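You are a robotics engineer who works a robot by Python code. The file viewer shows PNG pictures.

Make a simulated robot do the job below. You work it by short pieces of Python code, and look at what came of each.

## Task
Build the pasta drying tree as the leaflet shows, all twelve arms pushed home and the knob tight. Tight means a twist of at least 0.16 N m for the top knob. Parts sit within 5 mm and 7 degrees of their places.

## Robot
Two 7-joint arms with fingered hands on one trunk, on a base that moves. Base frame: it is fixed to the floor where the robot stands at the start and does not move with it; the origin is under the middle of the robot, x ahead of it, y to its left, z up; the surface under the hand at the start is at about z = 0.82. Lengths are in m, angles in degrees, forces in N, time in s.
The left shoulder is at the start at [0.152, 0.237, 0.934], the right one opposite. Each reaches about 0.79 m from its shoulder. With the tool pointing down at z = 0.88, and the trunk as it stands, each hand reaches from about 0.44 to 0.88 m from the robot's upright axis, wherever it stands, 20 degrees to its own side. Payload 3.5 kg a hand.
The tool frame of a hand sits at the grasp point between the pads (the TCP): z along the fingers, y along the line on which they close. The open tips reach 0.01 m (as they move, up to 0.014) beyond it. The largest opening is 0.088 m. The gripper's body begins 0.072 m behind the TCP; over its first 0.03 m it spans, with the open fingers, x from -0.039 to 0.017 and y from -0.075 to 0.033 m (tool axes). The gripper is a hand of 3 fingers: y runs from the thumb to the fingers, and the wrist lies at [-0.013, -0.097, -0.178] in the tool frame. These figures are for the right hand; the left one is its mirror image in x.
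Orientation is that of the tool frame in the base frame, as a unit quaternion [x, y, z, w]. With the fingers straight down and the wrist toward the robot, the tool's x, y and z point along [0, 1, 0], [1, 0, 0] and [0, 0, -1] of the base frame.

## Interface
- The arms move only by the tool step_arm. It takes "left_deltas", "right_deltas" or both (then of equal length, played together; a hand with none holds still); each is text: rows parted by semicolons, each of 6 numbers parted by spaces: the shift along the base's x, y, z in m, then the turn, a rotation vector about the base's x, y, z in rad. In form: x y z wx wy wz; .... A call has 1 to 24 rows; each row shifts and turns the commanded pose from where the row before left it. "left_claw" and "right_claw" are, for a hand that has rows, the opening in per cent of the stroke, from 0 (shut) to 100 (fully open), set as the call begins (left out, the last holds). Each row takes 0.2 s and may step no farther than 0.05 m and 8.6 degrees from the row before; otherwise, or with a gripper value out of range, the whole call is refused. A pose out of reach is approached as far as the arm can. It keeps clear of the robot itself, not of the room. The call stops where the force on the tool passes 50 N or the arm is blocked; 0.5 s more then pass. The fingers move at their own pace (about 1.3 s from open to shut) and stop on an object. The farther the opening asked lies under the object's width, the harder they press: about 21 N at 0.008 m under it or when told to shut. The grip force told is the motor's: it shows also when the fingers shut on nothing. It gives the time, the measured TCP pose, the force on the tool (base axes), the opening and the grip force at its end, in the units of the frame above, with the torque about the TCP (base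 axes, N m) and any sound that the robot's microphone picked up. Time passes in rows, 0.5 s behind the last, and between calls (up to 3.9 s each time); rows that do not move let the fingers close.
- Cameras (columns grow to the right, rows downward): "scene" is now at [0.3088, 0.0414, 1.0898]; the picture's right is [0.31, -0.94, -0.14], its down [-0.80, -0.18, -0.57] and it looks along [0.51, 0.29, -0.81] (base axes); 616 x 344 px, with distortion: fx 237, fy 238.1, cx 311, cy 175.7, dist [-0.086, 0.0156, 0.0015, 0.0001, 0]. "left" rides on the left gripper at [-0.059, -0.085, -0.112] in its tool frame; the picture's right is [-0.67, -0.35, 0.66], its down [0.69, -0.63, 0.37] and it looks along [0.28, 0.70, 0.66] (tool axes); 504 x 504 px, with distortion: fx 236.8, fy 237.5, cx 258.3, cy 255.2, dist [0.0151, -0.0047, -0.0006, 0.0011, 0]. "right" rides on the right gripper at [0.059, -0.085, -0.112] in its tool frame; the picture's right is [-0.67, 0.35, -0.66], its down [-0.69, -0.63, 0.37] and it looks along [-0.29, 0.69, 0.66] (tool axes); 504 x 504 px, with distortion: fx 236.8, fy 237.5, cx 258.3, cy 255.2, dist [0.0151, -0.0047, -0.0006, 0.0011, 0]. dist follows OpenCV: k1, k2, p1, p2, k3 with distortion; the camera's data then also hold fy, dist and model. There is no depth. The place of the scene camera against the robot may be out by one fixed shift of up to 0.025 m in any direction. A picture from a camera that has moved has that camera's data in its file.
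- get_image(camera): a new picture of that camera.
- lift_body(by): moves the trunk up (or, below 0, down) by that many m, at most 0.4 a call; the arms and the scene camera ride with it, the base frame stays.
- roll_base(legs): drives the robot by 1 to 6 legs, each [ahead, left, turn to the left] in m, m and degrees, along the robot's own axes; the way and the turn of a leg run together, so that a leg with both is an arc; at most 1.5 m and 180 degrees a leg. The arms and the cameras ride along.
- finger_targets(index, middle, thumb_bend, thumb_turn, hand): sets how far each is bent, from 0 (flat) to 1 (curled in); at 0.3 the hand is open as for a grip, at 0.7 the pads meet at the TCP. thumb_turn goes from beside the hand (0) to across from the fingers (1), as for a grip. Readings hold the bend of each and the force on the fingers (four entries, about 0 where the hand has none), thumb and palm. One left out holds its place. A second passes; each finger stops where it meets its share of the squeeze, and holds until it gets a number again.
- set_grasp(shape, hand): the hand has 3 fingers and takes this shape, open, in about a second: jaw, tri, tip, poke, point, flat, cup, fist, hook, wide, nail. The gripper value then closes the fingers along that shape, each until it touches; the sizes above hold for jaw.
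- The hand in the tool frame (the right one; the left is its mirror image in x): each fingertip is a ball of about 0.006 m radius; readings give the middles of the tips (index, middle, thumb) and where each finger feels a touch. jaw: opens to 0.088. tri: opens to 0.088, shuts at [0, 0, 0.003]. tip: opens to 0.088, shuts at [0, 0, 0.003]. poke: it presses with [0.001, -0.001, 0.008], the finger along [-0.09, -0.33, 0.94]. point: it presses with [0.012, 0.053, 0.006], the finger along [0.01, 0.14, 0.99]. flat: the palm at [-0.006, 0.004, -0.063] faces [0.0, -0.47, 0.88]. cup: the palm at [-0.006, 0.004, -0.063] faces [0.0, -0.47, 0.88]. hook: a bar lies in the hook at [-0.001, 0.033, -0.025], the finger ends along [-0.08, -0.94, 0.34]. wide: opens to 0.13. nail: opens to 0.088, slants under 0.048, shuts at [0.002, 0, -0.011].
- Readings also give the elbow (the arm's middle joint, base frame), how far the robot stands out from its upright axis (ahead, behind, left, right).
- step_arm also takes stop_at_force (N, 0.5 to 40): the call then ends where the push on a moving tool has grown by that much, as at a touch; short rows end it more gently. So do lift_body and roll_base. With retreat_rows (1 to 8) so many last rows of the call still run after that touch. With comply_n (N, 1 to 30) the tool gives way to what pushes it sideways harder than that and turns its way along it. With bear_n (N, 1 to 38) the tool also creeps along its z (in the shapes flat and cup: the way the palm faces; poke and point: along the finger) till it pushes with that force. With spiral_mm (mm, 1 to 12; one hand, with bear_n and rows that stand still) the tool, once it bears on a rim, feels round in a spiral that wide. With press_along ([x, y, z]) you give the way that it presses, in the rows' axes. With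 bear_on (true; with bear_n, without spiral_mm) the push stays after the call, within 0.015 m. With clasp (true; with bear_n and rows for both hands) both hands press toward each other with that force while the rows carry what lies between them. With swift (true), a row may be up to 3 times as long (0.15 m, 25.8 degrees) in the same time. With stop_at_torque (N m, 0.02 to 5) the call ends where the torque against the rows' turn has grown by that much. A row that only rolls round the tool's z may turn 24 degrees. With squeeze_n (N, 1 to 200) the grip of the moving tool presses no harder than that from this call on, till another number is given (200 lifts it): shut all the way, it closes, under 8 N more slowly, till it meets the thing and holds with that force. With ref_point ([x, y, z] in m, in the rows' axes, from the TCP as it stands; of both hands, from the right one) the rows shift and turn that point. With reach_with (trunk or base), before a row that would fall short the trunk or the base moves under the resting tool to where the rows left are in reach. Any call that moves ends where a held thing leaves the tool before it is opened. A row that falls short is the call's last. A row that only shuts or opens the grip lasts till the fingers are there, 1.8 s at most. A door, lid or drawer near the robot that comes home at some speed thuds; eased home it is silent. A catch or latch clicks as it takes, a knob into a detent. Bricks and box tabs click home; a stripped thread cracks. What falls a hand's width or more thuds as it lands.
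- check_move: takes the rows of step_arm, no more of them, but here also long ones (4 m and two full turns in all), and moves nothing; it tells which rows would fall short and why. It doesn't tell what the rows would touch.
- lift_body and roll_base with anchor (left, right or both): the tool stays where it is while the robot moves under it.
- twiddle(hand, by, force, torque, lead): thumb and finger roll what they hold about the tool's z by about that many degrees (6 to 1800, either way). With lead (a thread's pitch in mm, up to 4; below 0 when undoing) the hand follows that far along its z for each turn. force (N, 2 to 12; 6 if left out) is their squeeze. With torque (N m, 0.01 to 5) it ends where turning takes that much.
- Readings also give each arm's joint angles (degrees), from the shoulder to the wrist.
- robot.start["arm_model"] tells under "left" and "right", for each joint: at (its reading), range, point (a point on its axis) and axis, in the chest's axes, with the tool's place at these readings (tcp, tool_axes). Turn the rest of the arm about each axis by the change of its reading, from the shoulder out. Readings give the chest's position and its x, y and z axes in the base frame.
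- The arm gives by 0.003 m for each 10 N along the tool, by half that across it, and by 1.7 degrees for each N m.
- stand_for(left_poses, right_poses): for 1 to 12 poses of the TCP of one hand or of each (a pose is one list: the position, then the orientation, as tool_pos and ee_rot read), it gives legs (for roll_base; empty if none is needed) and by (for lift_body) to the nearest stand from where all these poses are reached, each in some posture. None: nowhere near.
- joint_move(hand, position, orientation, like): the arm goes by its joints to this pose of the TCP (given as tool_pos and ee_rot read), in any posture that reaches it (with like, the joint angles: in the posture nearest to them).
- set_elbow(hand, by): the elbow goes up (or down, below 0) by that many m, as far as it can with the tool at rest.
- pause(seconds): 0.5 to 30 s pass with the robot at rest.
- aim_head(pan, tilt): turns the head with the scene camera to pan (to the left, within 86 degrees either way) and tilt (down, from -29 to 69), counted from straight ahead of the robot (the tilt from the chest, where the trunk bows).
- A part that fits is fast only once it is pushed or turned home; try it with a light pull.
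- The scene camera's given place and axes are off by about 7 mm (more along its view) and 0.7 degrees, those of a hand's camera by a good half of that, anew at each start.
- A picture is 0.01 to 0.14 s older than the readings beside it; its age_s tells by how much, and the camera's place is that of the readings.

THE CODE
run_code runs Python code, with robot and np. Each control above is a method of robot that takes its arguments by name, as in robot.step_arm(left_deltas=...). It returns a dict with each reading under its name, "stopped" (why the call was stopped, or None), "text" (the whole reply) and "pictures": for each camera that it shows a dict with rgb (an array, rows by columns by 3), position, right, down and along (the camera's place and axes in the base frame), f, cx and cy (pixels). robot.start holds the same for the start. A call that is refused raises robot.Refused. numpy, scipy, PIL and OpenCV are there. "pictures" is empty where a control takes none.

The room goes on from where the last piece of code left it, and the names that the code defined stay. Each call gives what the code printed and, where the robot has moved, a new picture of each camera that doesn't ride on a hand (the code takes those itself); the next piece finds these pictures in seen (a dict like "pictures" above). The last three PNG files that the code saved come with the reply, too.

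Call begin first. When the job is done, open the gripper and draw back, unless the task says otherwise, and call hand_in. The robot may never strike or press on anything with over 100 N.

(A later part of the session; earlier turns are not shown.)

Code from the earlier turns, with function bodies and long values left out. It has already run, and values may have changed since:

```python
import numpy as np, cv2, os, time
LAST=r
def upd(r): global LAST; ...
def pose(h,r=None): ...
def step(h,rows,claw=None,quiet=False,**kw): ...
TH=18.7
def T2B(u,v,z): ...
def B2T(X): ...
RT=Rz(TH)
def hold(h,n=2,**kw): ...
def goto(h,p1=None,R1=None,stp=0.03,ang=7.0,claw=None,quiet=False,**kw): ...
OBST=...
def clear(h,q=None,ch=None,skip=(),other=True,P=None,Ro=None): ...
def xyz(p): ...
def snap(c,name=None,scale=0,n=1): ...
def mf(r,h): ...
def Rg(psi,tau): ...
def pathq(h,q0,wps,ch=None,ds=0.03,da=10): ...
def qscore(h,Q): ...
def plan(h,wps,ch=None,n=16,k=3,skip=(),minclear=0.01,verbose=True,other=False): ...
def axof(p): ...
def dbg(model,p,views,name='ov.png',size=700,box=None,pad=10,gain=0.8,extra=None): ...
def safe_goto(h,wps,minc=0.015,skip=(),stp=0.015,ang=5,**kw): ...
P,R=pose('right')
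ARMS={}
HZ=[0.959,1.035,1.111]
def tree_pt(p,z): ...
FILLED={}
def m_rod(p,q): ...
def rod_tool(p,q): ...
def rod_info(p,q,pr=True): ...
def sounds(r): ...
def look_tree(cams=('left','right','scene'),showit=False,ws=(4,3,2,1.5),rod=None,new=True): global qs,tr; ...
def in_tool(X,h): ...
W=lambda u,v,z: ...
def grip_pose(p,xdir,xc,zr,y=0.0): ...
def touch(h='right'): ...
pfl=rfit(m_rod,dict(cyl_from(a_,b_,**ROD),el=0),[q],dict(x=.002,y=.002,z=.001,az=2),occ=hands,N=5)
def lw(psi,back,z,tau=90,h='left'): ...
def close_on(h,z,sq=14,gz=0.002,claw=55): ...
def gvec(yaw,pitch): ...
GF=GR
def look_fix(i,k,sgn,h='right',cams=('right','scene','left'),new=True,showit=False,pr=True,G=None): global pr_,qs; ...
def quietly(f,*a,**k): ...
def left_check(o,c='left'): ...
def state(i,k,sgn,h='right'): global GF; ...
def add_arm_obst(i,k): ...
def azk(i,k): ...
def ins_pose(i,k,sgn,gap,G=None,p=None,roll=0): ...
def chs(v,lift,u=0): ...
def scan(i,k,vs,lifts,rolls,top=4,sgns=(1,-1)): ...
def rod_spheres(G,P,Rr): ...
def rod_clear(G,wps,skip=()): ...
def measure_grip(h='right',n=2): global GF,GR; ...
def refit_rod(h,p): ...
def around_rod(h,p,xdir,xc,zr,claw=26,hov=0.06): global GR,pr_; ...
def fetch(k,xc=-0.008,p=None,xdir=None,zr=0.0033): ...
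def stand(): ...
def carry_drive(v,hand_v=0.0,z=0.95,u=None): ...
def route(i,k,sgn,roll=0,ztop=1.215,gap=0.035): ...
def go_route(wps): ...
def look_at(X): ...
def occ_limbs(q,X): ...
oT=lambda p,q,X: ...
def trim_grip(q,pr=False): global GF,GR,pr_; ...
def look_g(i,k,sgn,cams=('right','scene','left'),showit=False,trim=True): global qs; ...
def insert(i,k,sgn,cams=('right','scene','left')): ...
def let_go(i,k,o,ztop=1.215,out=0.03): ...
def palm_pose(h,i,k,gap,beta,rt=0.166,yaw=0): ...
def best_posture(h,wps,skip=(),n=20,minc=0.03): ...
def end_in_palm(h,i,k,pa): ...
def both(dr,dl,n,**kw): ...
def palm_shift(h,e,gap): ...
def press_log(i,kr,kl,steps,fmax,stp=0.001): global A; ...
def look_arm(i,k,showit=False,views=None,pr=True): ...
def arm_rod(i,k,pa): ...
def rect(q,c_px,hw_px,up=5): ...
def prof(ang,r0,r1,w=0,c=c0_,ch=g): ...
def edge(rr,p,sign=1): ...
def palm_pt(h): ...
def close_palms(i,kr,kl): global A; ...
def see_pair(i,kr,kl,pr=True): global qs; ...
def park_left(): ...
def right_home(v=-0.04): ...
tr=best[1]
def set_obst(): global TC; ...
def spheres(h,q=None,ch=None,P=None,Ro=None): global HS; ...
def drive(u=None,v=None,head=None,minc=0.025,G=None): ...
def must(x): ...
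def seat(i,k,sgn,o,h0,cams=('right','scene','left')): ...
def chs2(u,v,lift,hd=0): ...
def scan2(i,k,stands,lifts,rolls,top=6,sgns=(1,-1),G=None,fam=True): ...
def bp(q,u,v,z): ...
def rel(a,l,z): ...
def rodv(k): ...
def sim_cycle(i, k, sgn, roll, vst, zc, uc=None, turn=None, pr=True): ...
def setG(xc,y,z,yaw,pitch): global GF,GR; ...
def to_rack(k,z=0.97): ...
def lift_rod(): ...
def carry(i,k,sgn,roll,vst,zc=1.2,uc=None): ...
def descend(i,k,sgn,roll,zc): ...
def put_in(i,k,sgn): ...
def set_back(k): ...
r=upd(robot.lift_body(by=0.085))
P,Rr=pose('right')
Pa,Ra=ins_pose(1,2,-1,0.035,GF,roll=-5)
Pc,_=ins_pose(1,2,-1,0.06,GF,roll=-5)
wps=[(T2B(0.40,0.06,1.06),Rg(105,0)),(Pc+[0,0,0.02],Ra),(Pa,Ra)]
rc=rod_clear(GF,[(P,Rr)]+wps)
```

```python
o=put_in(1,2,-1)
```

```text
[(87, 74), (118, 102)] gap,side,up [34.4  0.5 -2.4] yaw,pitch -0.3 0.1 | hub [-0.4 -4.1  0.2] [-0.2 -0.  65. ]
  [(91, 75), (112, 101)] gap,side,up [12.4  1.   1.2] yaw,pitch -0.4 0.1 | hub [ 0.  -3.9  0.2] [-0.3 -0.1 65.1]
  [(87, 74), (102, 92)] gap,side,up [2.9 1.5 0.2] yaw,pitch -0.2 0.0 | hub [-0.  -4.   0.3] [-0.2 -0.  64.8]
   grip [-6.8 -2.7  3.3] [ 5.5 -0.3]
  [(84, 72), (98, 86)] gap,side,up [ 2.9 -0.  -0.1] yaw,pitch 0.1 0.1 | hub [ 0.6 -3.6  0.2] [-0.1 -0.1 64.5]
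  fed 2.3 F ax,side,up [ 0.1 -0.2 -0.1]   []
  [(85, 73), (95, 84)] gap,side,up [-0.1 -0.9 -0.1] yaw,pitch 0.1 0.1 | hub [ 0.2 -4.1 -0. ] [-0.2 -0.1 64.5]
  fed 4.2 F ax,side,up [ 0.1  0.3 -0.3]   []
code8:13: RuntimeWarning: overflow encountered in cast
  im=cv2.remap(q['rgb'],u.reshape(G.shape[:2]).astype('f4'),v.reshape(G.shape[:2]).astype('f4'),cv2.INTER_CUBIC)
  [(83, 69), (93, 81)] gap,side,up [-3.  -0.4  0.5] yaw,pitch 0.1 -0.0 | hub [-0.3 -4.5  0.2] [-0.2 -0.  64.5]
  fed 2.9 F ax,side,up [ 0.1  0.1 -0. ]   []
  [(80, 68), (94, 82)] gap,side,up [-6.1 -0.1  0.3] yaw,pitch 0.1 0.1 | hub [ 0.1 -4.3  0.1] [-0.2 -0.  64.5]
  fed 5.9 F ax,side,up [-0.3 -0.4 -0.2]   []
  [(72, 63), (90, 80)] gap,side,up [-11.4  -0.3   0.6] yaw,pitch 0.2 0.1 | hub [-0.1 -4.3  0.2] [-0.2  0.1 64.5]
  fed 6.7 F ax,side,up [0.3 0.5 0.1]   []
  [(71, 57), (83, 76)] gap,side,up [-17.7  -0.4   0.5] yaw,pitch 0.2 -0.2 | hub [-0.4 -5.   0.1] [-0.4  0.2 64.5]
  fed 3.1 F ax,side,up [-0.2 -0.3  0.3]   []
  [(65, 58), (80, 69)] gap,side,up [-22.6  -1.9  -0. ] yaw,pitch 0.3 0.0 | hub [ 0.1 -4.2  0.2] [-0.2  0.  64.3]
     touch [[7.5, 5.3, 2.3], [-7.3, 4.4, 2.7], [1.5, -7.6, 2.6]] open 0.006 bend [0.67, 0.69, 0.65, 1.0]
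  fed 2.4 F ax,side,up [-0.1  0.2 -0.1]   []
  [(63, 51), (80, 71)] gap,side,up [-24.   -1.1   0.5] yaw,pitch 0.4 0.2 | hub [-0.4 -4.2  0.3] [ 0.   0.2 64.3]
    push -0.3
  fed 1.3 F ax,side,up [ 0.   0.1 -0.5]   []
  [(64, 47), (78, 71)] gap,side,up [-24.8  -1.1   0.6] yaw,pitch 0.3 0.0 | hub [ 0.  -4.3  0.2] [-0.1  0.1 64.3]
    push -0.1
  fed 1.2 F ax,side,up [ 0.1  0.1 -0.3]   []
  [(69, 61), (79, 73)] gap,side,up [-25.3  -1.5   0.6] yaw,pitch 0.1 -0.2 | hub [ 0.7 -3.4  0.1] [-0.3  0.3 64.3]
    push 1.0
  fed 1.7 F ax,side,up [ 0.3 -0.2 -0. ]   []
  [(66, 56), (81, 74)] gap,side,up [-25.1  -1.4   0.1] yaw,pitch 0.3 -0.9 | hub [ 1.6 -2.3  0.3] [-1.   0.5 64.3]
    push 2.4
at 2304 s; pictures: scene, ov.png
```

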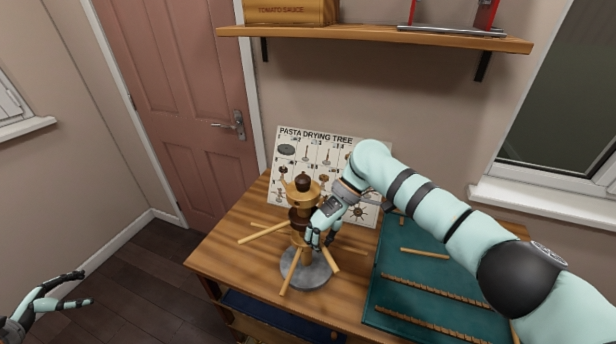

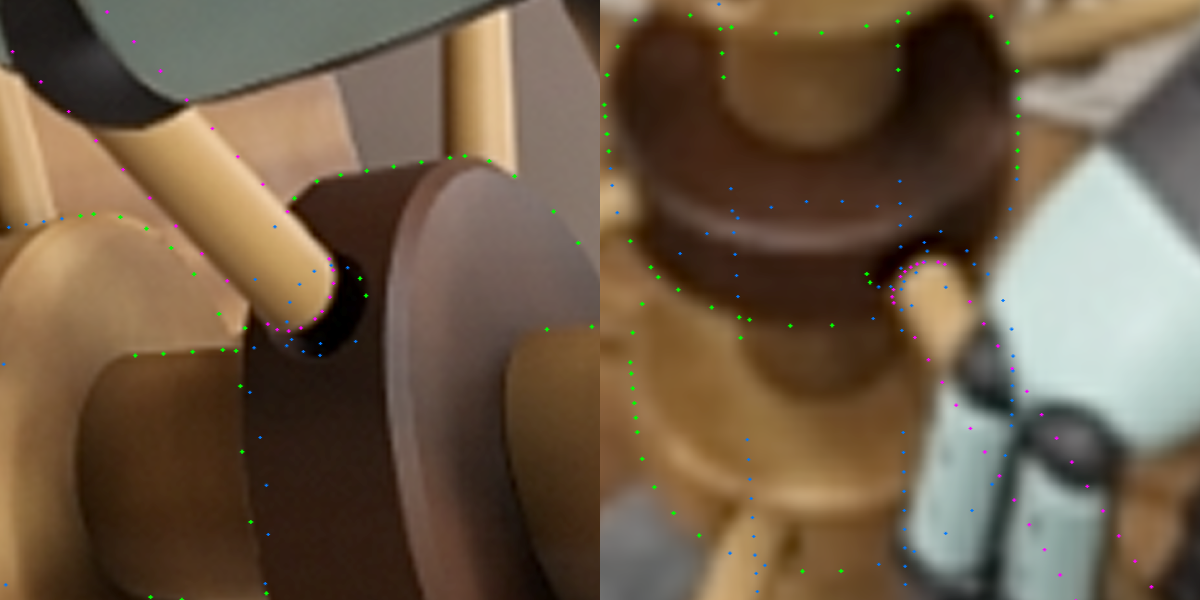

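```python
step('right',[np.r_[o['d']*0.0005,0,0,0]]*2+[np.zeros(6)]*2,quiet=True)
must(let_go(1,2,o,ztop=None))
P,Rr=pose('right')
must(safe_goto('right',[(P+W(-0.01,-0.03,0.02),Rr),(T2B(0.42,0.02,1.08),Rg(105,0))],minc=0.015,stp=0.02)); hold('right',2)
look_tree(cams=('right','scene'),ws=(6,4,3,2,1.5)); set_obst()
for ik_ in FILLED: look_arm(*ik_)
ST=[(0,0.0,0),(0,0.13,0),(0,0.3,0),(0,0.45,0)]
for k in (1,2,3): scan2(2,k,ST,[0.3],[-20,0,20],top=4)
scan2(2,0,[(-0.045,0.3,20),(-0.045,0.35,20),(-0.045,0.42,20)],[0.3,0.36],[-20,-10,0],sgns=(1,),top=6)
```

```text
tree [(101, 84), (95, 82)] foot [ 0.3 -4.7 -0. ] top [ 0.5 -4.  -0. ] yaws [21.3 64.3 20.1]
  arm (1, 2) depth 24.8 droop 0.1 yaw -0.1 [(32, 31)] end pts [10]
path 19 (0.043, 'arm12') [60, 46, -49, 98, 129, -91, -22]
  tree [(13, 10), (115, 102)] foot [-0.4 -4.7 -0. ] top [ 0.2 -3.5 -0. ] yaws [21.3 64.3 19.6]
  arm (0, 3) depth 24.6 droop 2.3 yaw -2.0 [(0, 0), (47, 28)] end pts [0, 9]
  arm (0, 1) depth 25.5 droop 1.3 yaw 0.7 [(0, 0), (37, 26)] end pts [0, 10]
  arm (0, 2) depth 23.7 droop 2.7 yaw -0.0 [(25, 23), (51, 29)] end pts [9, 10]
  arm (0, 0) depth 20.7 droop 0.4 yaw -3.8 [(0, 0), (20, 9)] end pts [0, 9]
  arm (1, 0) depth 20.0 droop -2.2 yaw 0.0 [(0, 0), (22, 18)] end pts [0, 10]
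  arm (1, 1) depth 24.3 droop 2.1 yaw 2.8 [(34, 34), (50, 34)] end pts [10, 9]
  arm (1, 3) depth 24.0 droop 2.5 yaw 0.4 [(10, 10), (50, 45)] end pts [10, 10]
  arm (1, 2) depth 27.9 droop 2.2 yaw -1.1 [(23, 20), (51, 50)] end pts [10, 11]
2 1 91
      47 sgn -1 roll 20 stand (0, 0.45, 0) lift 0.3 [95, 44, -78, 98, 111, -97, 103] (0.053, 'arm10')
      45 sgn -1 roll 0 stand (0, 0.45, 0) lift 0.3 [84, 45, -68, 114, 87, -107, 119] (0.052, 'h3')
      31 sgn -1 roll 0 stand (0, 0.3, 0) lift 0.3 [94, 18, -72, 90, 88, -111, 124] (0.052, 'h3')
      29 sgn -1 roll 20 stand (0, 0.3, 0) lift 0.3 [103, 18, -80, 73, 113, -98, 106] (0.053, 'arm10')
2 2 181
      45 sgn -1 roll 0 stand (0, 0.13, 0) lift 0.3 [102, 22, -83, 89, 116, -52, 8] (0.051, 'h3')
      43 sgn -1 roll -20 stand (0, 0.13, 0) lift 0.3 [70, 20, -55, 98, 94, -60, 5] (0.051, 'h3')
      38 sgn -1 roll 20 stand (0, 0.3, 0) lift 0.3 [87, 38, -65, 106, 121, -95, 23] (0.052, 'h3')
      30 sgn -1 roll 20 stand (0, 0.13, 0) lift 0.3 [98, 7, -68, 73, 118, -93, 22] (0.052, 'h3')
2 3 271
      48 sgn 1 roll 20 stand (0, 0.3, 0) lift 0.3 [92, 48, -75, 100, 110, -99, 101] (0.042, 'h3')
      47 sgn 1 roll 20 stand (0, 0.45, 0) lift 0.3 [79, 70, -65, 105, 110, -97, 82] (0.042, 'h3')
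      43 sgn 1 roll 0 stand (0, 0.13, 0) lift 0.3 [94, 20, -72, 91, 88, -110, 124] (0.041, 'h3')
      42 sgn 1 roll 20 stand (0, 0.13, 0) lift 0.3 [102, 19, -79, 74, 113, -98, 106] (0.042, 'h3')
2 0 1
      33 sgn 1 roll 0 stand (-0.045, 0.42, 20) lift 0.36 [44, 53, -14, 77, 122, -106, -21] (0.036, 'shelf')
      32 sgn 1 roll 0 stand (-0.045, 0.35, 20) lift 0.36 [58, 58, -42, 76, 125, -85, -25] (0.036, 'shelf')
      31 sgn 1 roll -20 stand (-0.045, 0.42, 20) lift 0.3 [43, 40, 15, 75, 129, -126, -14] (0.042, 'arm12')
      30 sgn 1 roll -10 stand (-0.045, 0.3, 20) lift 0.36 [56, 52, -38, 74, 125, -78, -30] (0.042, 'h3')
      29 sgn 1 roll -20 stand (-0.045, 0.3, 20) lift 0.36 [46, 43, -17, 73, 122, -86, -32] (0.042, 'h3')
      29 sgn 1 roll -10 stand (-0.045, 0.3, 20) lift 0.3 [62, 56, -39, 76, 130, -82, -24] (0.042, 'h3')
at 2314 s; pictures: scene, ov.png
```

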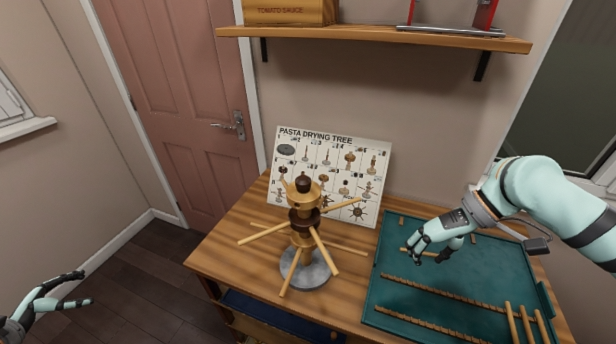

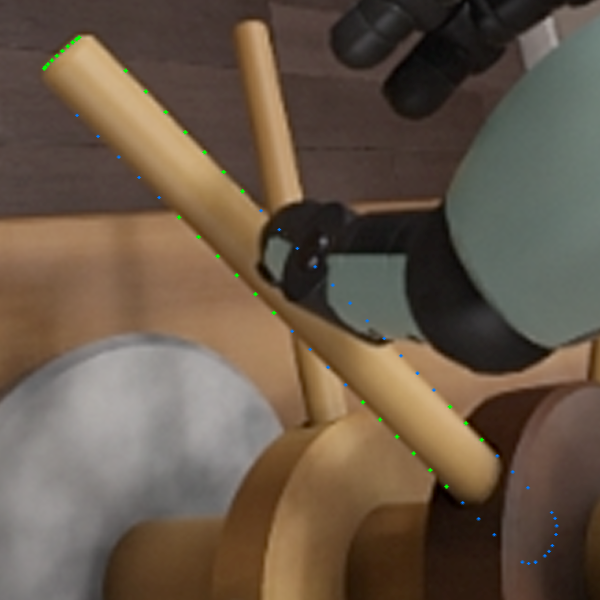

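```python
print({k:round(float(v),4) for k,v in pfl.items() if np.isscalar(v) and not isinstance(v,str)}, B2T(xyz(pfl)))
Pk,Rk=grip_pose(pfl,W(0,1,0),-0.006,0.005); P,Rr=pose('right'); Rm=R.from_rotvec((Rk*Rr.inv()).as_rotvec()*0.5)*Rr
Q=pathq('right',LAST['right_joint angles'],[(P,Rr),(T2B(0.53,-0.05,1.02),Rm),(Pk+[0,0,0.07],Rk),(Pk,Rk)]); print(qscore('right',Q),Q[-1].round(),min(clear('right',q_,skip=('table','rack')) for q_ in Q))
must(safe_goto('right',[(T2B(0.53,-0.05,1.02),Rm),(Pk+[0,0,0.07],Rk)],minc=0.02,stp=0.02,claw=26)); hold('right',2)
pfl,q=refit_rod('right',pfl); print(pfl['_q'],B2T(xyz(pfl))); dbg(m_rod,pfl,[q],size=800)
```

```text
{'x': 0.6185, 'y': 0.1653, 'z': 0.8327, 'az': 115.0327, 'el': 0.0, 'L': 0.15, 'r': 0.0059, 'ch': 0.0017} [ 0.6389 -0.0417  0.8327]
7.93906556475077 [ 58.  14. -56.  28.  53. -39.  38.] (0.086, 'arm03')
path 31 (0.061, 'rack') [58, 24, -54, 51, 54, -56, 51]
[(51, 51)] [ 0.6392 -0.0416  0.8326]
at 2320 s; pictures: scene, ov.png
```

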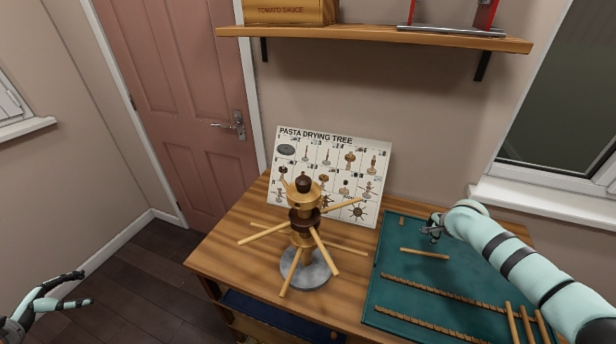

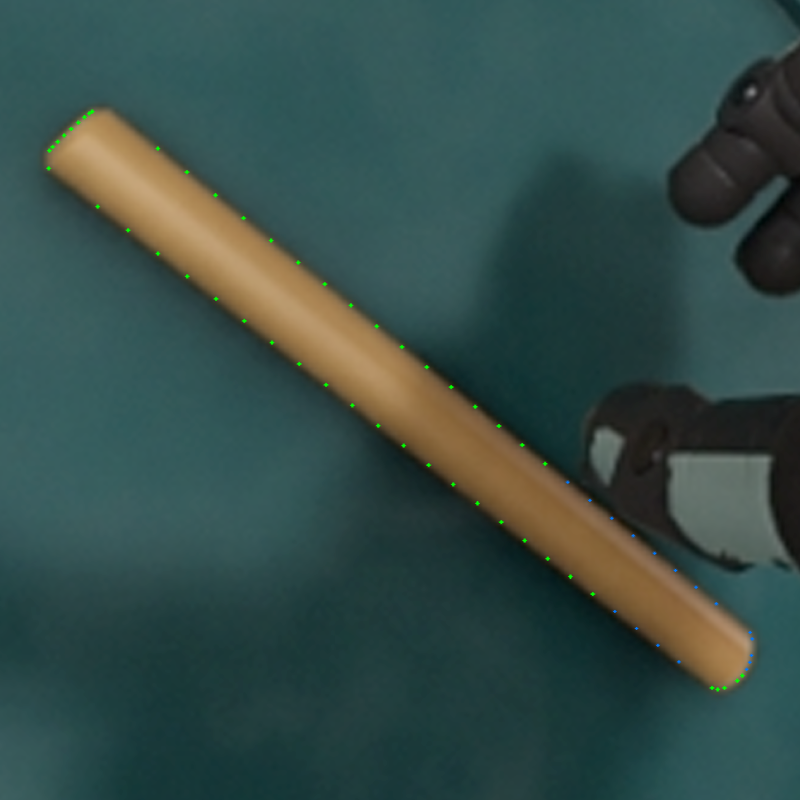

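```python
r=upd(robot.lift_body(by=-0.085,anchor='both')); print(r['stopped'],r['chest position'],B2T(pose('right')[0]),r['right_joint angles'])
ok=around_rod('right',pfl,W(0,1,0),-0.006,0.0056,claw=22); print(ok,B2T(pose('right')[0]),mf(LAST,'right'),LAST['right_fingertips'],LAST['right_finger forces'])
```

```text
None [-0.0318, 0.0972, 1.1938] [ 0.6407 -0.037   0.9101] [62.0, 34.2, -48.1, 73.5, 61.2, -77.3, 62.4]
   y,z [ 1.9 28.1] [(40, 39)] zw 0.8336right pos [0.6177 0.1706 0.8385] F [-0.1, 0.3, 1.8] T [0.05, -0.01, -0.03] open 0.0184 gf 0.0 J [57.8, 29.7, -50.5, 65.4, 52.8, -65.9, 58.5] stop stopped in row 8 (right hand): the force on the tool changed by as much as was asked; the commanded pose now lies on the row's line, as far along as the tool got
   >> left_mean force: [-0.07, -0.16, 0.1] | right_mean force: [-0.15, -0.13, 0.02] | right_touch: [[0.0081, 0.0156, 0.0097], -, [0.0027, -0.0186, 0.0097]] | right joints allow a turn about the tool's z of: [70.0, -60.0] | stopped in row 8 (right hand): the force on the tool changed by as much as was asked; the commanded pose now lies on the row's line, as far along as the tool got
False [ 0.6398 -0.0364  0.8385] [-0.15 -0.13  0.02] [[0.0069, 0.0144, 0.0038], [-0.0078, 0.0157, 0.003], [-0.0001, -0.0159, 0.0029]] [0.6, 0.0, 0.1, 0.1, 0.6, 0.1]
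at 2327 s; pictures: scene
```

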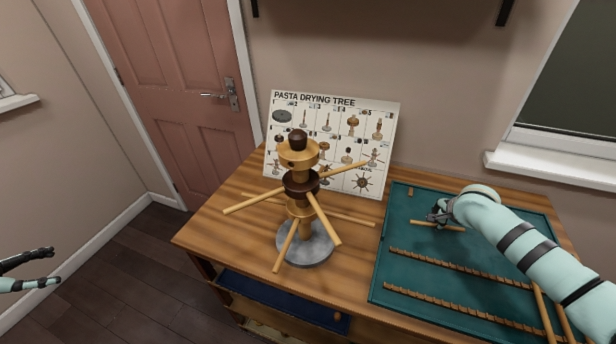

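```python
h='right'
p,q=refit_rod(h,pfl); c,a,m=rod_info(p,q,pr=True)
P,Rr=pose(h); d=Rr.apply([0,m[1]+0.0005,0]); rv=Rr.apply([0,0,np.arctan2(a[1],a[0])])
r=step(h,[np.r_[d+[0,0,0.0006],rv]]+[np.zeros(6)]*3,quiet=True,stop_at_force=2.5)
p,q=refit_rod(h,p); c,a,m=rod_info(p,q,pr=True); print(LAST['right_finger forces'],B2T(pose(h)[0]))
pr_=p; GR=rod_tool(p,q)
```

```text
rod: centre x -4.4 at x=0 y,z [-1.7  5.9] yaw,pitch [0.2 0.3] [(40, 29)] tips [[6.9, 14.4, 3.8], [-7.8, 15.7, 3.0], [-0.1, -15.9, 2.9]] [0.6, 0.0] 0.6
  rod: centre x -3.9 at x=0 y,z [-1.8  6.6] yaw,pitch [0.4 0.5] [(42, 33)] tips [[6.9, 14.4, 3.8], [-7.8, 15.7, 3.0], [0.2, -17.0, 3.2]] [0.0, 0.1] 0.1
[0.0, 0.1, 0.0, 0.0, 0.1, 0.1] [ 0.6402 -0.0369  0.839 ]
at 2328 s; pictures: scene
```

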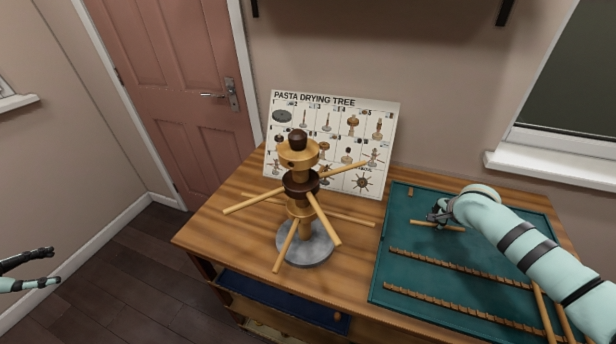

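```python
r=step(h,[[0,0,-0.0005,0,0,0]]+[np.zeros(6)]*2,quiet=True)
r=step(h,[np.zeros(6)]*8,claw=0,squeeze_n=4,quiet=True); touch(h); print(mf(r,h),r['right_finger forces'],r['right_fingertips'])
p,q=refit_rod(h,p); c,a,m=rod_info(p,q,pr=True); dbg(m_rod,p,[q],size=800)
```

```text
touch [[5.7, 6.5, 6.8], [-7.0, 4.1, 3.7], [0.1, -8.2, 3.5]] open 0.0058 bend [0.66, 0.67, 0.65, 1.0]
[0.41 0.02 1.93] [5.3, 1.6, 0.0, 0.1, 4.8, 0.0] [[0.0084, 0.0085, 0.0041], [-0.0067, 0.0088, 0.0043], [-0.0004, -0.012, 0.0019]]
  rod: centre x -3.4 at x=0 y,z [-1.2  7. ] yaw,pitch [-2.1  1. ] [(41, 35)] tips [[8.4, 8.5, 4.1], [-6.7, 8.8, 4.3], [-0.4, -12.0, 1.9]] [5.3, 1.6] 4.8
at 2330 s; pictures: scene, ov.png
```

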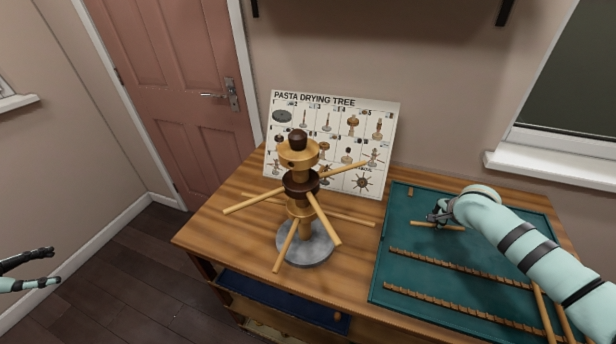

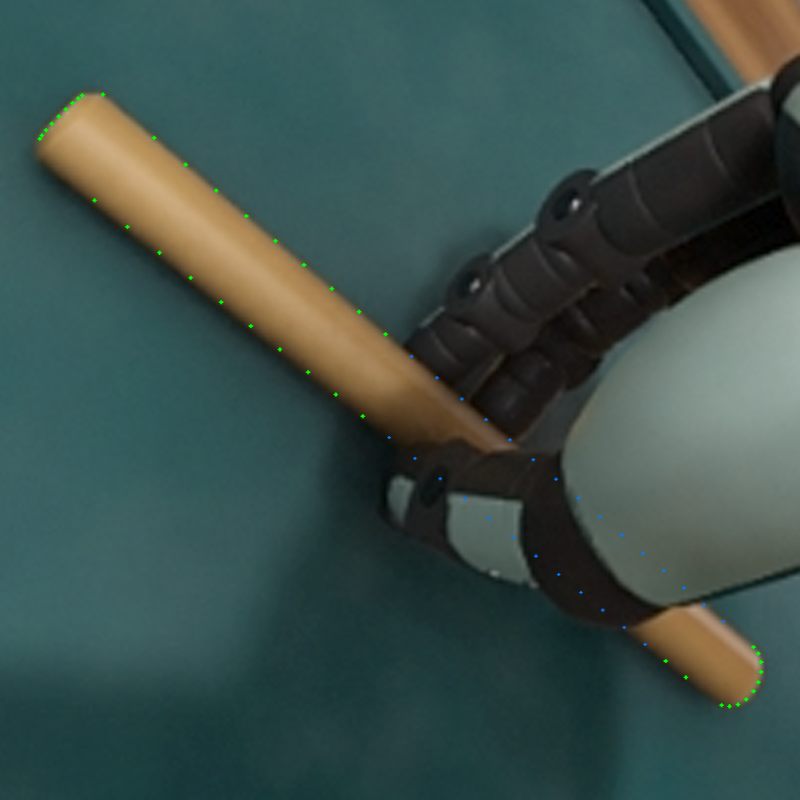

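```python
r=step(h,[np.zeros(6)]*2,claw=0,squeeze_n=6,quiet=True); r=upd(robot.finger_targets(thumb_turn=1.0,hand=h)); touch(h); print(r['right_finger forces'])
r=step(h,[[0,0,0.001,0,0,0]]*4+[[0,0,0.002,0,0,0]]*3+[np.zeros(6)]*2,quiet=True); print(r['stopped'],sounds(r)); touch(h)
GR=rod_tool(p,q); GR=(GR[0]-[0,0,0.002],GR[1])
upd(robot.pause(seconds=2)); measure_grip(); touch(h); upd(robot.pause(seconds=3)); measure_grip(); touch(h)
```

```text
touch [[6.7, 5.4, 5.7], [-7.5, 4.6, 4.2], [-0.3, -8.0, 3.5]] open 0.0064 bend [0.66, 0.68, 0.68, 1.0]
[3.8, 2.8, 0.0, 0.1, 6.2, 0.0]
None []
     touch [[6.5, 4.6, 5.3], [-8.1, 4.8, 4.2], [0.2, -7.3, 4.1]] open 0.0066 bend [0.66, 0.68, 0.68, 1.0]
  rod: centre x -3.8 at x=0 y,z [-1.3  7. ] yaw,pitch [-0.8 -0.1] [(41, 40)] tips [[7.1, 7.8, 4.1], [-8.6, 8.8, 2.3], [0.9, -11.9, 3.4]] [2.6, 2.5] 5.2
     touch [[6.8, 3.7, 4.8], [-8.2, 3.9, 3.3], [-0.8, -7.7, 4.0]] open 0.0066 bend [0.66, 0.68, 0.68, 1.0]
  rod: centre x -3.7 at x=0 y,z [-1.2  7.2] yaw,pitch [-0.7  0. ] [(41, 40)] tips [[7.1, 7.8, 4.1], [-8.6, 8.8, 2.3], [0.9, -11.9, 3.4]] [2.6, 2.4] 5.2
     touch [[6.8, 3.5, 5.3], [-7.1, 3.7, 3.3], [0.1, -7.0, 4.0]] open 0.0066 bend [0.66, 0.68, 0.68, 1.0]
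at 2339 s; pictures: scene
```

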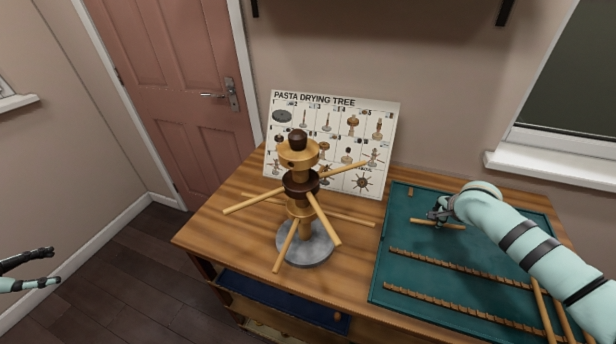

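```python
P,Rr=pose(h); tgt=ARMS[3]; a=axof(tgt); a=a*np.sign(a@W(-1,0,0))
Rt=R.align_vectors([a,[0,0,-1]],[GF[1],[0,0,1]],weights=[np.inf,1])[0]; Pt=xyz(tgt)-Rt.apply(GF[0]); print(B2T(xyz(tgt)),B2T(Pt))
wps=[(np.r_[P[:2],0.872],Rr),(T2B(0.56,-0.04,0.872),R.from_rotvec((Rt*Rr.inv()).as_rotvec()*0.6)*Rr),(np.r_[Pt[:2],0.872],Rt)]
must(safe_goto(h,wps,minc=0.005,skip=('rack','table'),stp=0.008,ang=3)); hold(h,2); measure_grip(); touch(h)
q=snap('right'); dbg(m_rod,pr_,[q],size=800,extra=lambda q:m_rod(tgt,q))
```

```text
[ 0.4711 -0.0389  0.843 ] [ 0.4674 -0.0376  0.8501]
path 40 (0.069, 'handleL') [49, 49, -48, 92, 113, -75, -29]
  rod: centre x -3.9 at x=0 y,z [-1.8  6.6] yaw,pitch [-1.1 -0.9] [(42, 42)] tips [[7.1, 7.8, 4.1], [-7.3, 7.8, 3.5], [0.9, -11.9, 3.4]] [2.6, 2.4] 5.1
     touch [[7.2, 4.0, 4.3], [-7.7, 3.4, 4.0], [0.0, -6.9, 3.7]] open 0.0065 bend [0.66, 0.68, 0.68, 1.0]
at 2347 s; pictures: scene, ov.png
```

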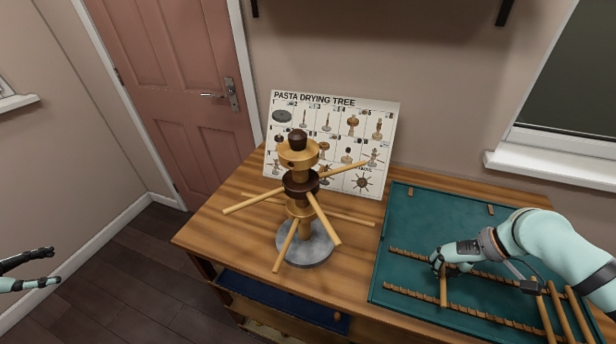

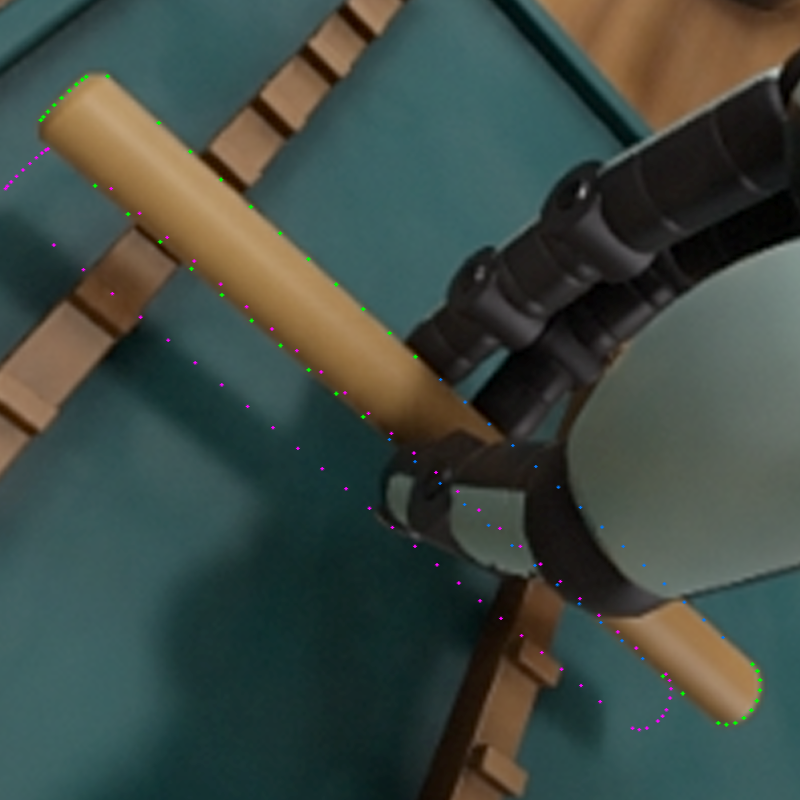

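```python
Rt=R.align_vectors([a,[0,0,-1]],[GF[1],[0,0,1]],weights=[np.inf,1])[0]; Pt=xyz(tgt)-Rt.apply(GF[0])
goto(h,Pt+[0,0,0.008],Rt,stp=0.004,quiet=True,stop_at_force=2); hold(h,2); P,Rr=pose(h); e=xyz(tgt)-(P+Rr.apply(GF[0])); print(RT.inv().apply(e).round(4))
step(h,[np.r_[e[:2],0,0,0,0]]+[np.zeros(6)]*2,quiet=True)
set_back(3)
print(fetch(3,zr=0.0037))
```

```text
[-0.0006  0.0008 -0.0082]
down 8.0
None [ 0.46 -0.66  0.91]
   y,z [ 1.4 24.7] [(43, 42)] zw 0.8431   y,z [0.  3.6] [(41, 40)] zw 0.8428
     touch [[7.8, 5.6, 3.1], [-6.8, 5.7, 1.6], [-0.4, -5.7, 1.9]] open 0.0053 bend [0.66, 0.66, 0.68, 1.0]
  closed F [-0.19  0.52  0.11] [5.2, 3.7, 0.0, 0.0, 8.7, 0.0]
  rod: centre x -6.3 at x=0 y,z [-0.3  3.1] yaw,pitch [-1.9  0.7] [(39, 39)] tips [[9.6, 8.7, 4.2], [-7.7, 10.5, 2.0], [-0.9, -9.6, 3.4]] [4.9, 3.9] 8.9
     touch [[8.0, 6.4, 3.7], [-8.0, 6.0, 2.1], [-0.2, -5.7, 1.5]] open 0.006 bend [0.65, 0.67, 0.68, 1.0]
True
at 2367 s; pictures: scene
```

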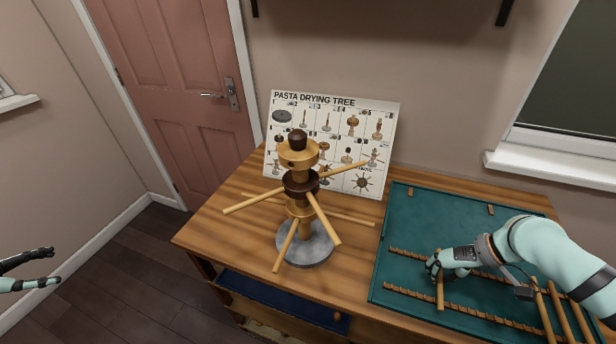

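```python
lift_rod()
r=upd(robot.lift_body(by=0.14)); print(r['stopped'],r['chest position'],B2T(pose('right')[0]),B2T(pose('left')[0])); measure_grip(); touch('right')
must(safe_goto('right',[(T2B(0.46,-0.27,1.16),Rg(72,0))],minc=0.02,stp=0.02))
drive(u=-0.06,v=0.36,G=GF)
drive(head=TH+20,G=GF)
drive(u=-0.043,G=GF); look_at(tree_pt(tr,1.08)); print(B2T(pose('right')[0]),LAST['right_joint angles'])
measure_grip(); touch('right')
for _ in range(2): look_tree(cams=('right','scene'),ws=(6,4,3,2,1.5))
set_obst()
for roll in (0,-10,-20):
    P,Rr=pose('right'); Pa,Ra=ins_pose(2,0,1,0.035,GF,roll=roll); Pb,_=ins_pose(2,0,1,-0.026,GF,roll=roll)
    wps=[(Pa+W(0,-0.1,0.03),Ra),(Pa,Ra)]; Q=pathq('right',LAST['right_joint angles'],[(P,Rr)]+wps+[(Pb,Ra)])
    print(roll,Q is not None and (round(qscore('right',Q)),min(clear('right',q_) for q_ in Q),rod_clear(GF,[(P,Rr)]+wps),Q[-1].round().tolist(),Q[:,3].min().round(),Q[:,4].max().round()))
```

```text
path 42 (0.088, 'handleL') [57, 55, -45, 100, 122, -83, -18]
  rod: centre x -6.4 at x=0 y,z [-0.5  2.7] yaw,pitch [-2.1  0.4] [(42, 42)] tips [[9.6, 8.7, 4.2], [-7.7, 10.5, 2.0], [-0.9, -9.6, 3.4]] [5.0, 3.9] 8.7
     touch [[8.6, 6.6, 3.9], [-7.7, 5.8, 1.6], [-1.2, -6.8, 2.3]] open 0.006 bend [0.65, 0.67, 0.68, 1.0]
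None [-0.057, 0.0895, 1.3344] [ 0.4628 -0.0359  1.1096] [0.1539 0.6992 1.1224]
  rod: centre x -6.4 at x=0 y,z [-0.7  2.4] yaw,pitch [-2.3  0.3] [(38, 37)] tips [[9.6, 8.7, 4.2], [-7.7, 10.5, 2.0], [-0.9, -9.6, 3.4]] [4.9, 3.8] 8.7
     touch [[9.2, 5.3, 4.1], [-8.1, 6.2, 1.9], [0.4, -5.6, 1.9]] open 0.006 bend [0.65, 0.67, 0.68, 1.0]
path 21 (0.176, 'arm03') [45, 77, -38, 84, 143, -89, -35]
  drive clearance (0.178, 'arm12')
robot T [-0.06    0.3687] head 19.4 trunk [-0.408, 0.047] out [0.498, 0.26, 0.67, 0.573]
  stop None ['right_touch: [[0.0088, 0.0048, 0.003], [-0.0079, 0.0064, 0.0023], [-0.0001, -0.0056, 0.0019]]']
  drive clearance (0.039, 'knobtop')
robot T [-0.0614  0.3696] head 39.1 trunk [-0.408, 0.047] out [0.497, 0.261, 0.67, 0.573]
  stop None ['right_touch: [[0.0089, 0.0047, 0.0037], [-0.0088, 0.0058, 0.002], [0.0006, -0.0064, 0.0022]]']
  drive clearance (0.034, 'knobtop')
robot T [-0.0406  0.3742] head 39.0 trunk [-0.408, 0.047] out [0.494, 0.256, 0.671, 0.572]
  stop None ['right_touch: [[0.009, 0.005, 0.0043], [-0.0082, 0.0054, 0.0019], [0.0003, -0.006, 0.0017]]']
[0.5186 0.1847 1.1623] [45.0, 77.8, -37.0, 84.4, 143.4, -89.9, -33.9]
  rod: centre x -6.4 at x=0 y,z [-0.8  2. ] yaw,pitch [-2.5  0.1] [(40, 40)] tips [[9.6, 8.7, 4.2], [-7.7, 10.5, 2.0], [-0.9, -9.6, 3.4]] [4.8, 4.0] 8.7
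     touch [[9.2, 4.3, 3.9], [-7.5, 5.6, 1.4], [0.4, -6.7, 1.8]] open 0.0057 bend [0.65, 0.67, 0.68, 1.0]
  tree [(91, 78), (106, 97)] foot [-0.4 -4.1 -0.1] top [-0.  -4.3 -0.1] yaws [21.3 64.3 20.4]
  tree [(91, 78), (106, 96)] foot [-0.3 -3.9 -0.1] top [-0.1 -4.3 -0.1] yaws [21.3 64.3 20.7]
0 (17, (0.036, 'shelf'), (0.032, 'h3'), [56.0, 57.0, -46.0, 70.0, 129.0, -83.0, -30.0], np.float64(37.0), np.float64(143.0))
-10 (13, (0.04, 'knobtop'), (0.032, 'h3'), [51.0, 58.0, -41.0, 69.0, 135.0, -79.0, -39.0], np.float64(33.0), np.float64(147.0))
-20 (3, (0.04, 'knobtop'), (0.032, 'h3'), [47.0, 57.0, -37.0, 66.0, 143.0, -77.0, -48.0], np.float64(23.0), np.float64(155.0))
at 2386 s; pictures: scene
```

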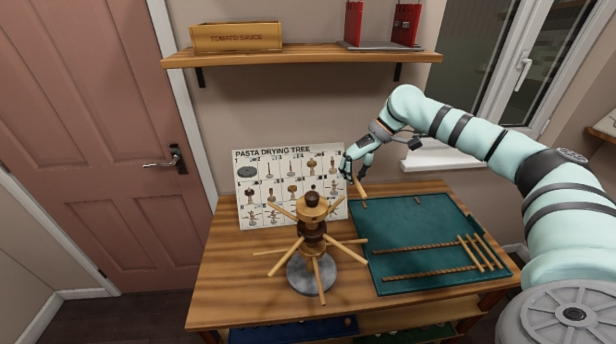

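```python
for j in range(3):
    measure_grip(n=3); touch('right'); upd(robot.pause(seconds=2.5))
measure_grip(n=3); touch('right')
```

```text
rod: centre x -6.4 at x=0 y,z [-0.9  1.8] yaw,pitch [-2.6 -0. ] [(40, 39)] tips [[9.6, 8.7, 4.2], [-7.7, 10.5, 2.0], [-0.9, -9.6, 3.4]] [4.8, 4.0] 8.7
     touch [[9.2, 4.3, 3.9], [-7.5, 5.6, 1.4], [0.4, -6.7, 1.8]] open 0.0057 bend [0.65, 0.67, 0.68, 1.0]
  rod: centre x -6.4 at x=0 y,z [-1.   1.8] yaw,pitch [-2.6 -0.1] [(40, 39)] tips [[9.6, 8.7, 4.2], [-7.7, 10.5, 2.0], [-0.9, -9.6, 3.4]] [4.8, 4.0] 8.7
     touch [[9.1, 4.7, 3.5], [-8.7, 6.1, 2.2], [-0.4, -6.1, 2.5]] open 0.0057 bend [0.65, 0.67, 0.68, 1.0]
  rod: centre x -6.5 at x=0 y,z [-1.   1.8] yaw,pitch [-2.6 -0.1] [(40, 39)] tips [[9.6, 8.7, 4.2], [-7.7, 10.5, 2.0], [-0.9, -9.6, 3.4]] [4.9, 4.0] 8.7
     touch [[8.6, 4.7, 4.3], [-8.1, 5.4, 2.4], [0.2, -5.6, 1.7]] open 0.0057 bend [0.65, 0.67, 0.68, 1.0]
  rod: centre x -6.5 at x=0 y,z [-1.   1.7] yaw,pitch [-2.6 -0.1] [(40, 40)] tips [[9.6, 8.7, 4.2], [-7.7, 10.5, 2.0], [-0.9, -9.6, 3.4]] [4.9, 3.9] 8.7
     touch [[9.5, 4.1, 4.6], [-8.2, 6.5, 1.8], [-0.1, -6.3, 2.2]] open 0.0057 bend [0.65, 0.67, 0.68, 1.0]
at 2394 s; pictures: scene
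```

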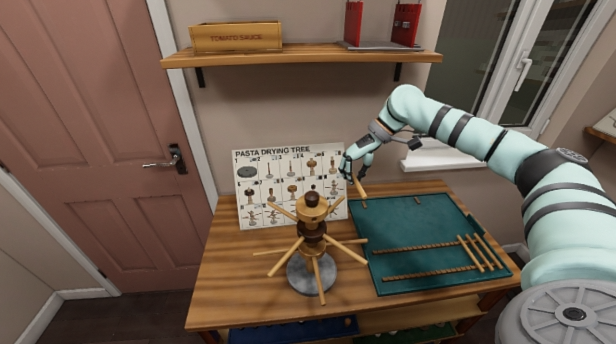

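```python
P,Rr=pose('right'); Pa,Ra=ins_pose(2,0,1,0.03,GF,roll=0)
wps=[(Pa+W(0,-0.08,0.02),R.from_rotvec((Ra*Rr.inv()).as_rotvec()*0.7)*Rr),(Pa,Ra)]; rc=rod_clear(GF,[(P,Rr)]+wps); print(rc); must(rc[0]>0.02)
must(safe_goto('right',wps,minc=0.02,stp=0.015)); hold('right',2)
o=look_g(2,0,1,('right','scene'),showit=True); touch('right')
```

```text
(0.027, 'h3')
path 21 (0.04, 'h3') [65, 46, -46, 42, 131, -91, -41]
  [(38, 38), (107, 96)] gap,side,up [27.3 -1.7  0. ] yaw,pitch 0.3 0.1 | hub [ 0.5 -3.8 -0.1] [-0.   0.2 20.4]
     touch [[9.4, 5.3, 2.9], [-7.9, 6.3, 1.3], [-0.4, -5.7, 2.4]] open 0.0056 bend [0.65, 0.67, 0.68, 1.0]
at 2399 s; pictures: scene, ov.png
```

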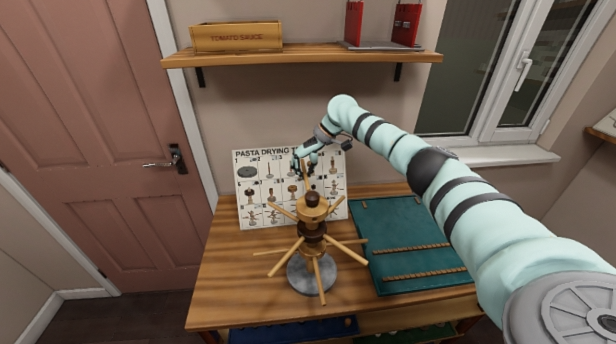

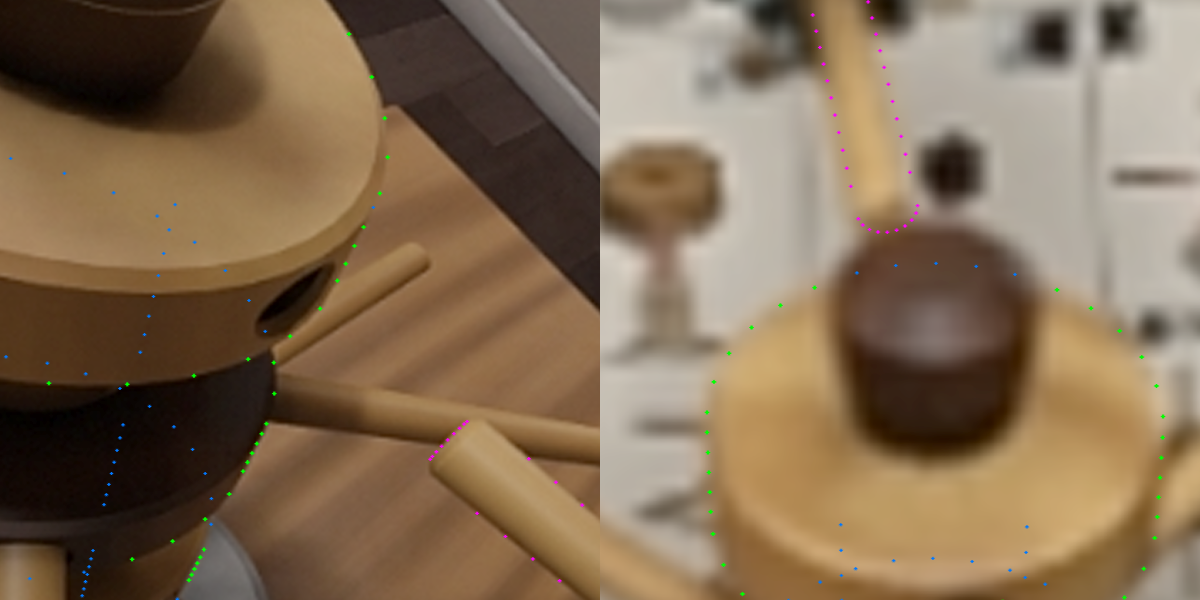

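```python
o=put_in(2,0,1)
```

```text
[(38, 37), (107, 98)] gap,side,up [27.3 -1.5  0.1] yaw,pitch 0.5 0.2 | hub [ 0.5 -3.8 -0.1] [-0.1  0.2 20.3]
  [(39, 29), (107, 97)] gap,side,up [13.1  1.4  1.3] yaw,pitch 0.7 0.1 | hub [ 0.4 -4.2 -0.2] [ 0.   0.1 20.1]
  [(35, 29), (107, 98)] gap,side,up [ 3.2  0.6 -0.4] yaw,pitch 0.1 0.0 | hub [ 0.6 -4.  -0.1] [-0.1  0.1 19.9]
   grip [-6.5 -0.5  1.7] [-2.7 -0. ]
  fed 4.2 F ax,side,up [ 0.1  0.6 -0.2]   []
  [(36, 34), (107, 98)] gap,side,up [ 1.1  0.1 -1.4] yaw,pitch 0.1 0.1 | hub [ 0.5 -3.9  0.1] [-0.1  0.2 19.8]
  fed 2.4 F ax,side,up [ 0.3 -0.1 -0.3]   []
  [(36, 29), (105, 97)] gap,side,up [-0.4  0.1 -1.7] yaw,pitch 0.1 -0.4 | hub [-1.3 -4.   0. ] [ 0.  -0.3 19.8]
  fed 2.5 F ax,side,up [0.2 0.1 0.1]   []
  [(34, 27), (104, 94)] gap,side,up [-0.4  1.2 -1.9] yaw,pitch -0.3 -0.9 | hub [-3.8 -3.9  0.1] [ 0.1 -0.8 20.3]
blocked at the mouth; backing off
  [(36, 26), (106, 93)] gap,side,up [ 6.   0.4 -1.3] yaw,pitch -0.1 -0.1 | hub [ 0.2 -4.  -0.1] [-0.1 -0.1 20.1]
  [(35, 29), (106, 96)] gap,side,up [ 3.4  1.2 -1. ] yaw,pitch -0.0 -0.1 | hub [ 0.2 -3.8  0.1] [-0.1 -0.  20. ]
  [(36, 28), (107, 96)] gap,side,up [2.9 0.1 0.1] yaw,pitch 0.1 -0.0 | hub [ 0.4 -3.9 -0. ] [-0.1  0.  19.9]
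  fed 4.4 F ax,side,up [-0.1 -0.1 -0.1]   []
  [(36, 28), (107, 97)] gap,side,up [-0.3 -0.3  0.5] yaw,pitch 0.2 0.1 | hub [ 0.3 -4.   0.1] [-0.1  0.1 19.8]
  fed 2.7 F ax,side,up [-0.2  0.3 -0.1]   []
  [(36, 28), (107, 98)] gap,side,up [-2.9  0.2  0.6] yaw,pitch 0.2 0.0 | hub [ 0.4 -3.7  0.1] [-0.1  0.1 19.8]
  fed 2.1 F ax,side,up [-0.2  0.3 -0.5]   []
  [(40, 30), (106, 97)] gap,side,up [-5.7  0.4  0.4] yaw,pitch 0.3 -0.1 | hub [ 0.1 -3.8  0.1] [-0.1  0.  19.7]
  fed 6.1 F ax,side,up [ 0.4  0.1 -0.2]   []
  [(40, 34), (107, 96)] gap,side,up [-11.8   0.   -0.4] yaw,pitch 0.3 0.0 | hub [ 0.2 -4.1  0. ] [-0.1 -0.  19.7]
  fed 4.7 F ax,side,up [-0.4  0.   0.2]   []
  [(56, 49), (106, 96)] gap,side,up [-17.    0.5  -0.3] yaw,pitch 0.3 0.1 | hub [ 0.1 -4.  -0.1] [-0.2 -0.  19.7]
  fed 5.7 F ax,side,up [ 0.1  0.2 -0.2]   []
  [(66, 58), (106, 95)] gap,side,up [-21.7   0.5   0. ] yaw,pitch 0.4 0.0 | hub [ 0.2 -4.2  0.2] [-0.2  0.1 19.6]
     touch [[7.3, 4.5, 2.4], [-7.6, 5.6, 1.4], [-0.3, -6.2, 2.2]] open 0.0054 bend [0.65, 0.66, 0.68, 1.0]
  fed 2.5 F ax,side,up [ 0.3 -0.   0. ]   []
  [(64, 55), (106, 96)] gap,side,up [-23.7   0.5  -0.4] yaw,pitch 0.1 0.1 | hub [ 0.2 -3.7  0.1] [-0.3  0.1 19.8]
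    push -0.1
  fed 1.4 F ax,side,up [ 0.5 -0.1 -0. ]   []
  [(66, 52), (106, 96)] gap,side,up [-24.1   0.7   0.2] yaw,pitch 0.2 -0.4 | hub [-1.7 -4.1  0.2] [-0.  -0.4 19.8]
    push 1.9
  fed 0.8 F ax,side,up [ 0.1 -0.1  0.1]   []
  [(66, 55), (104, 95)] gap,side,up [-24.    0.2   0.7] yaw,pitch -0.1 -0.6 | hub [-2.9 -4.3  0.1] [ 0.1 -0.6 20.1]
    push 3.0
at 2422 s; pictures: scene, ov.png
```

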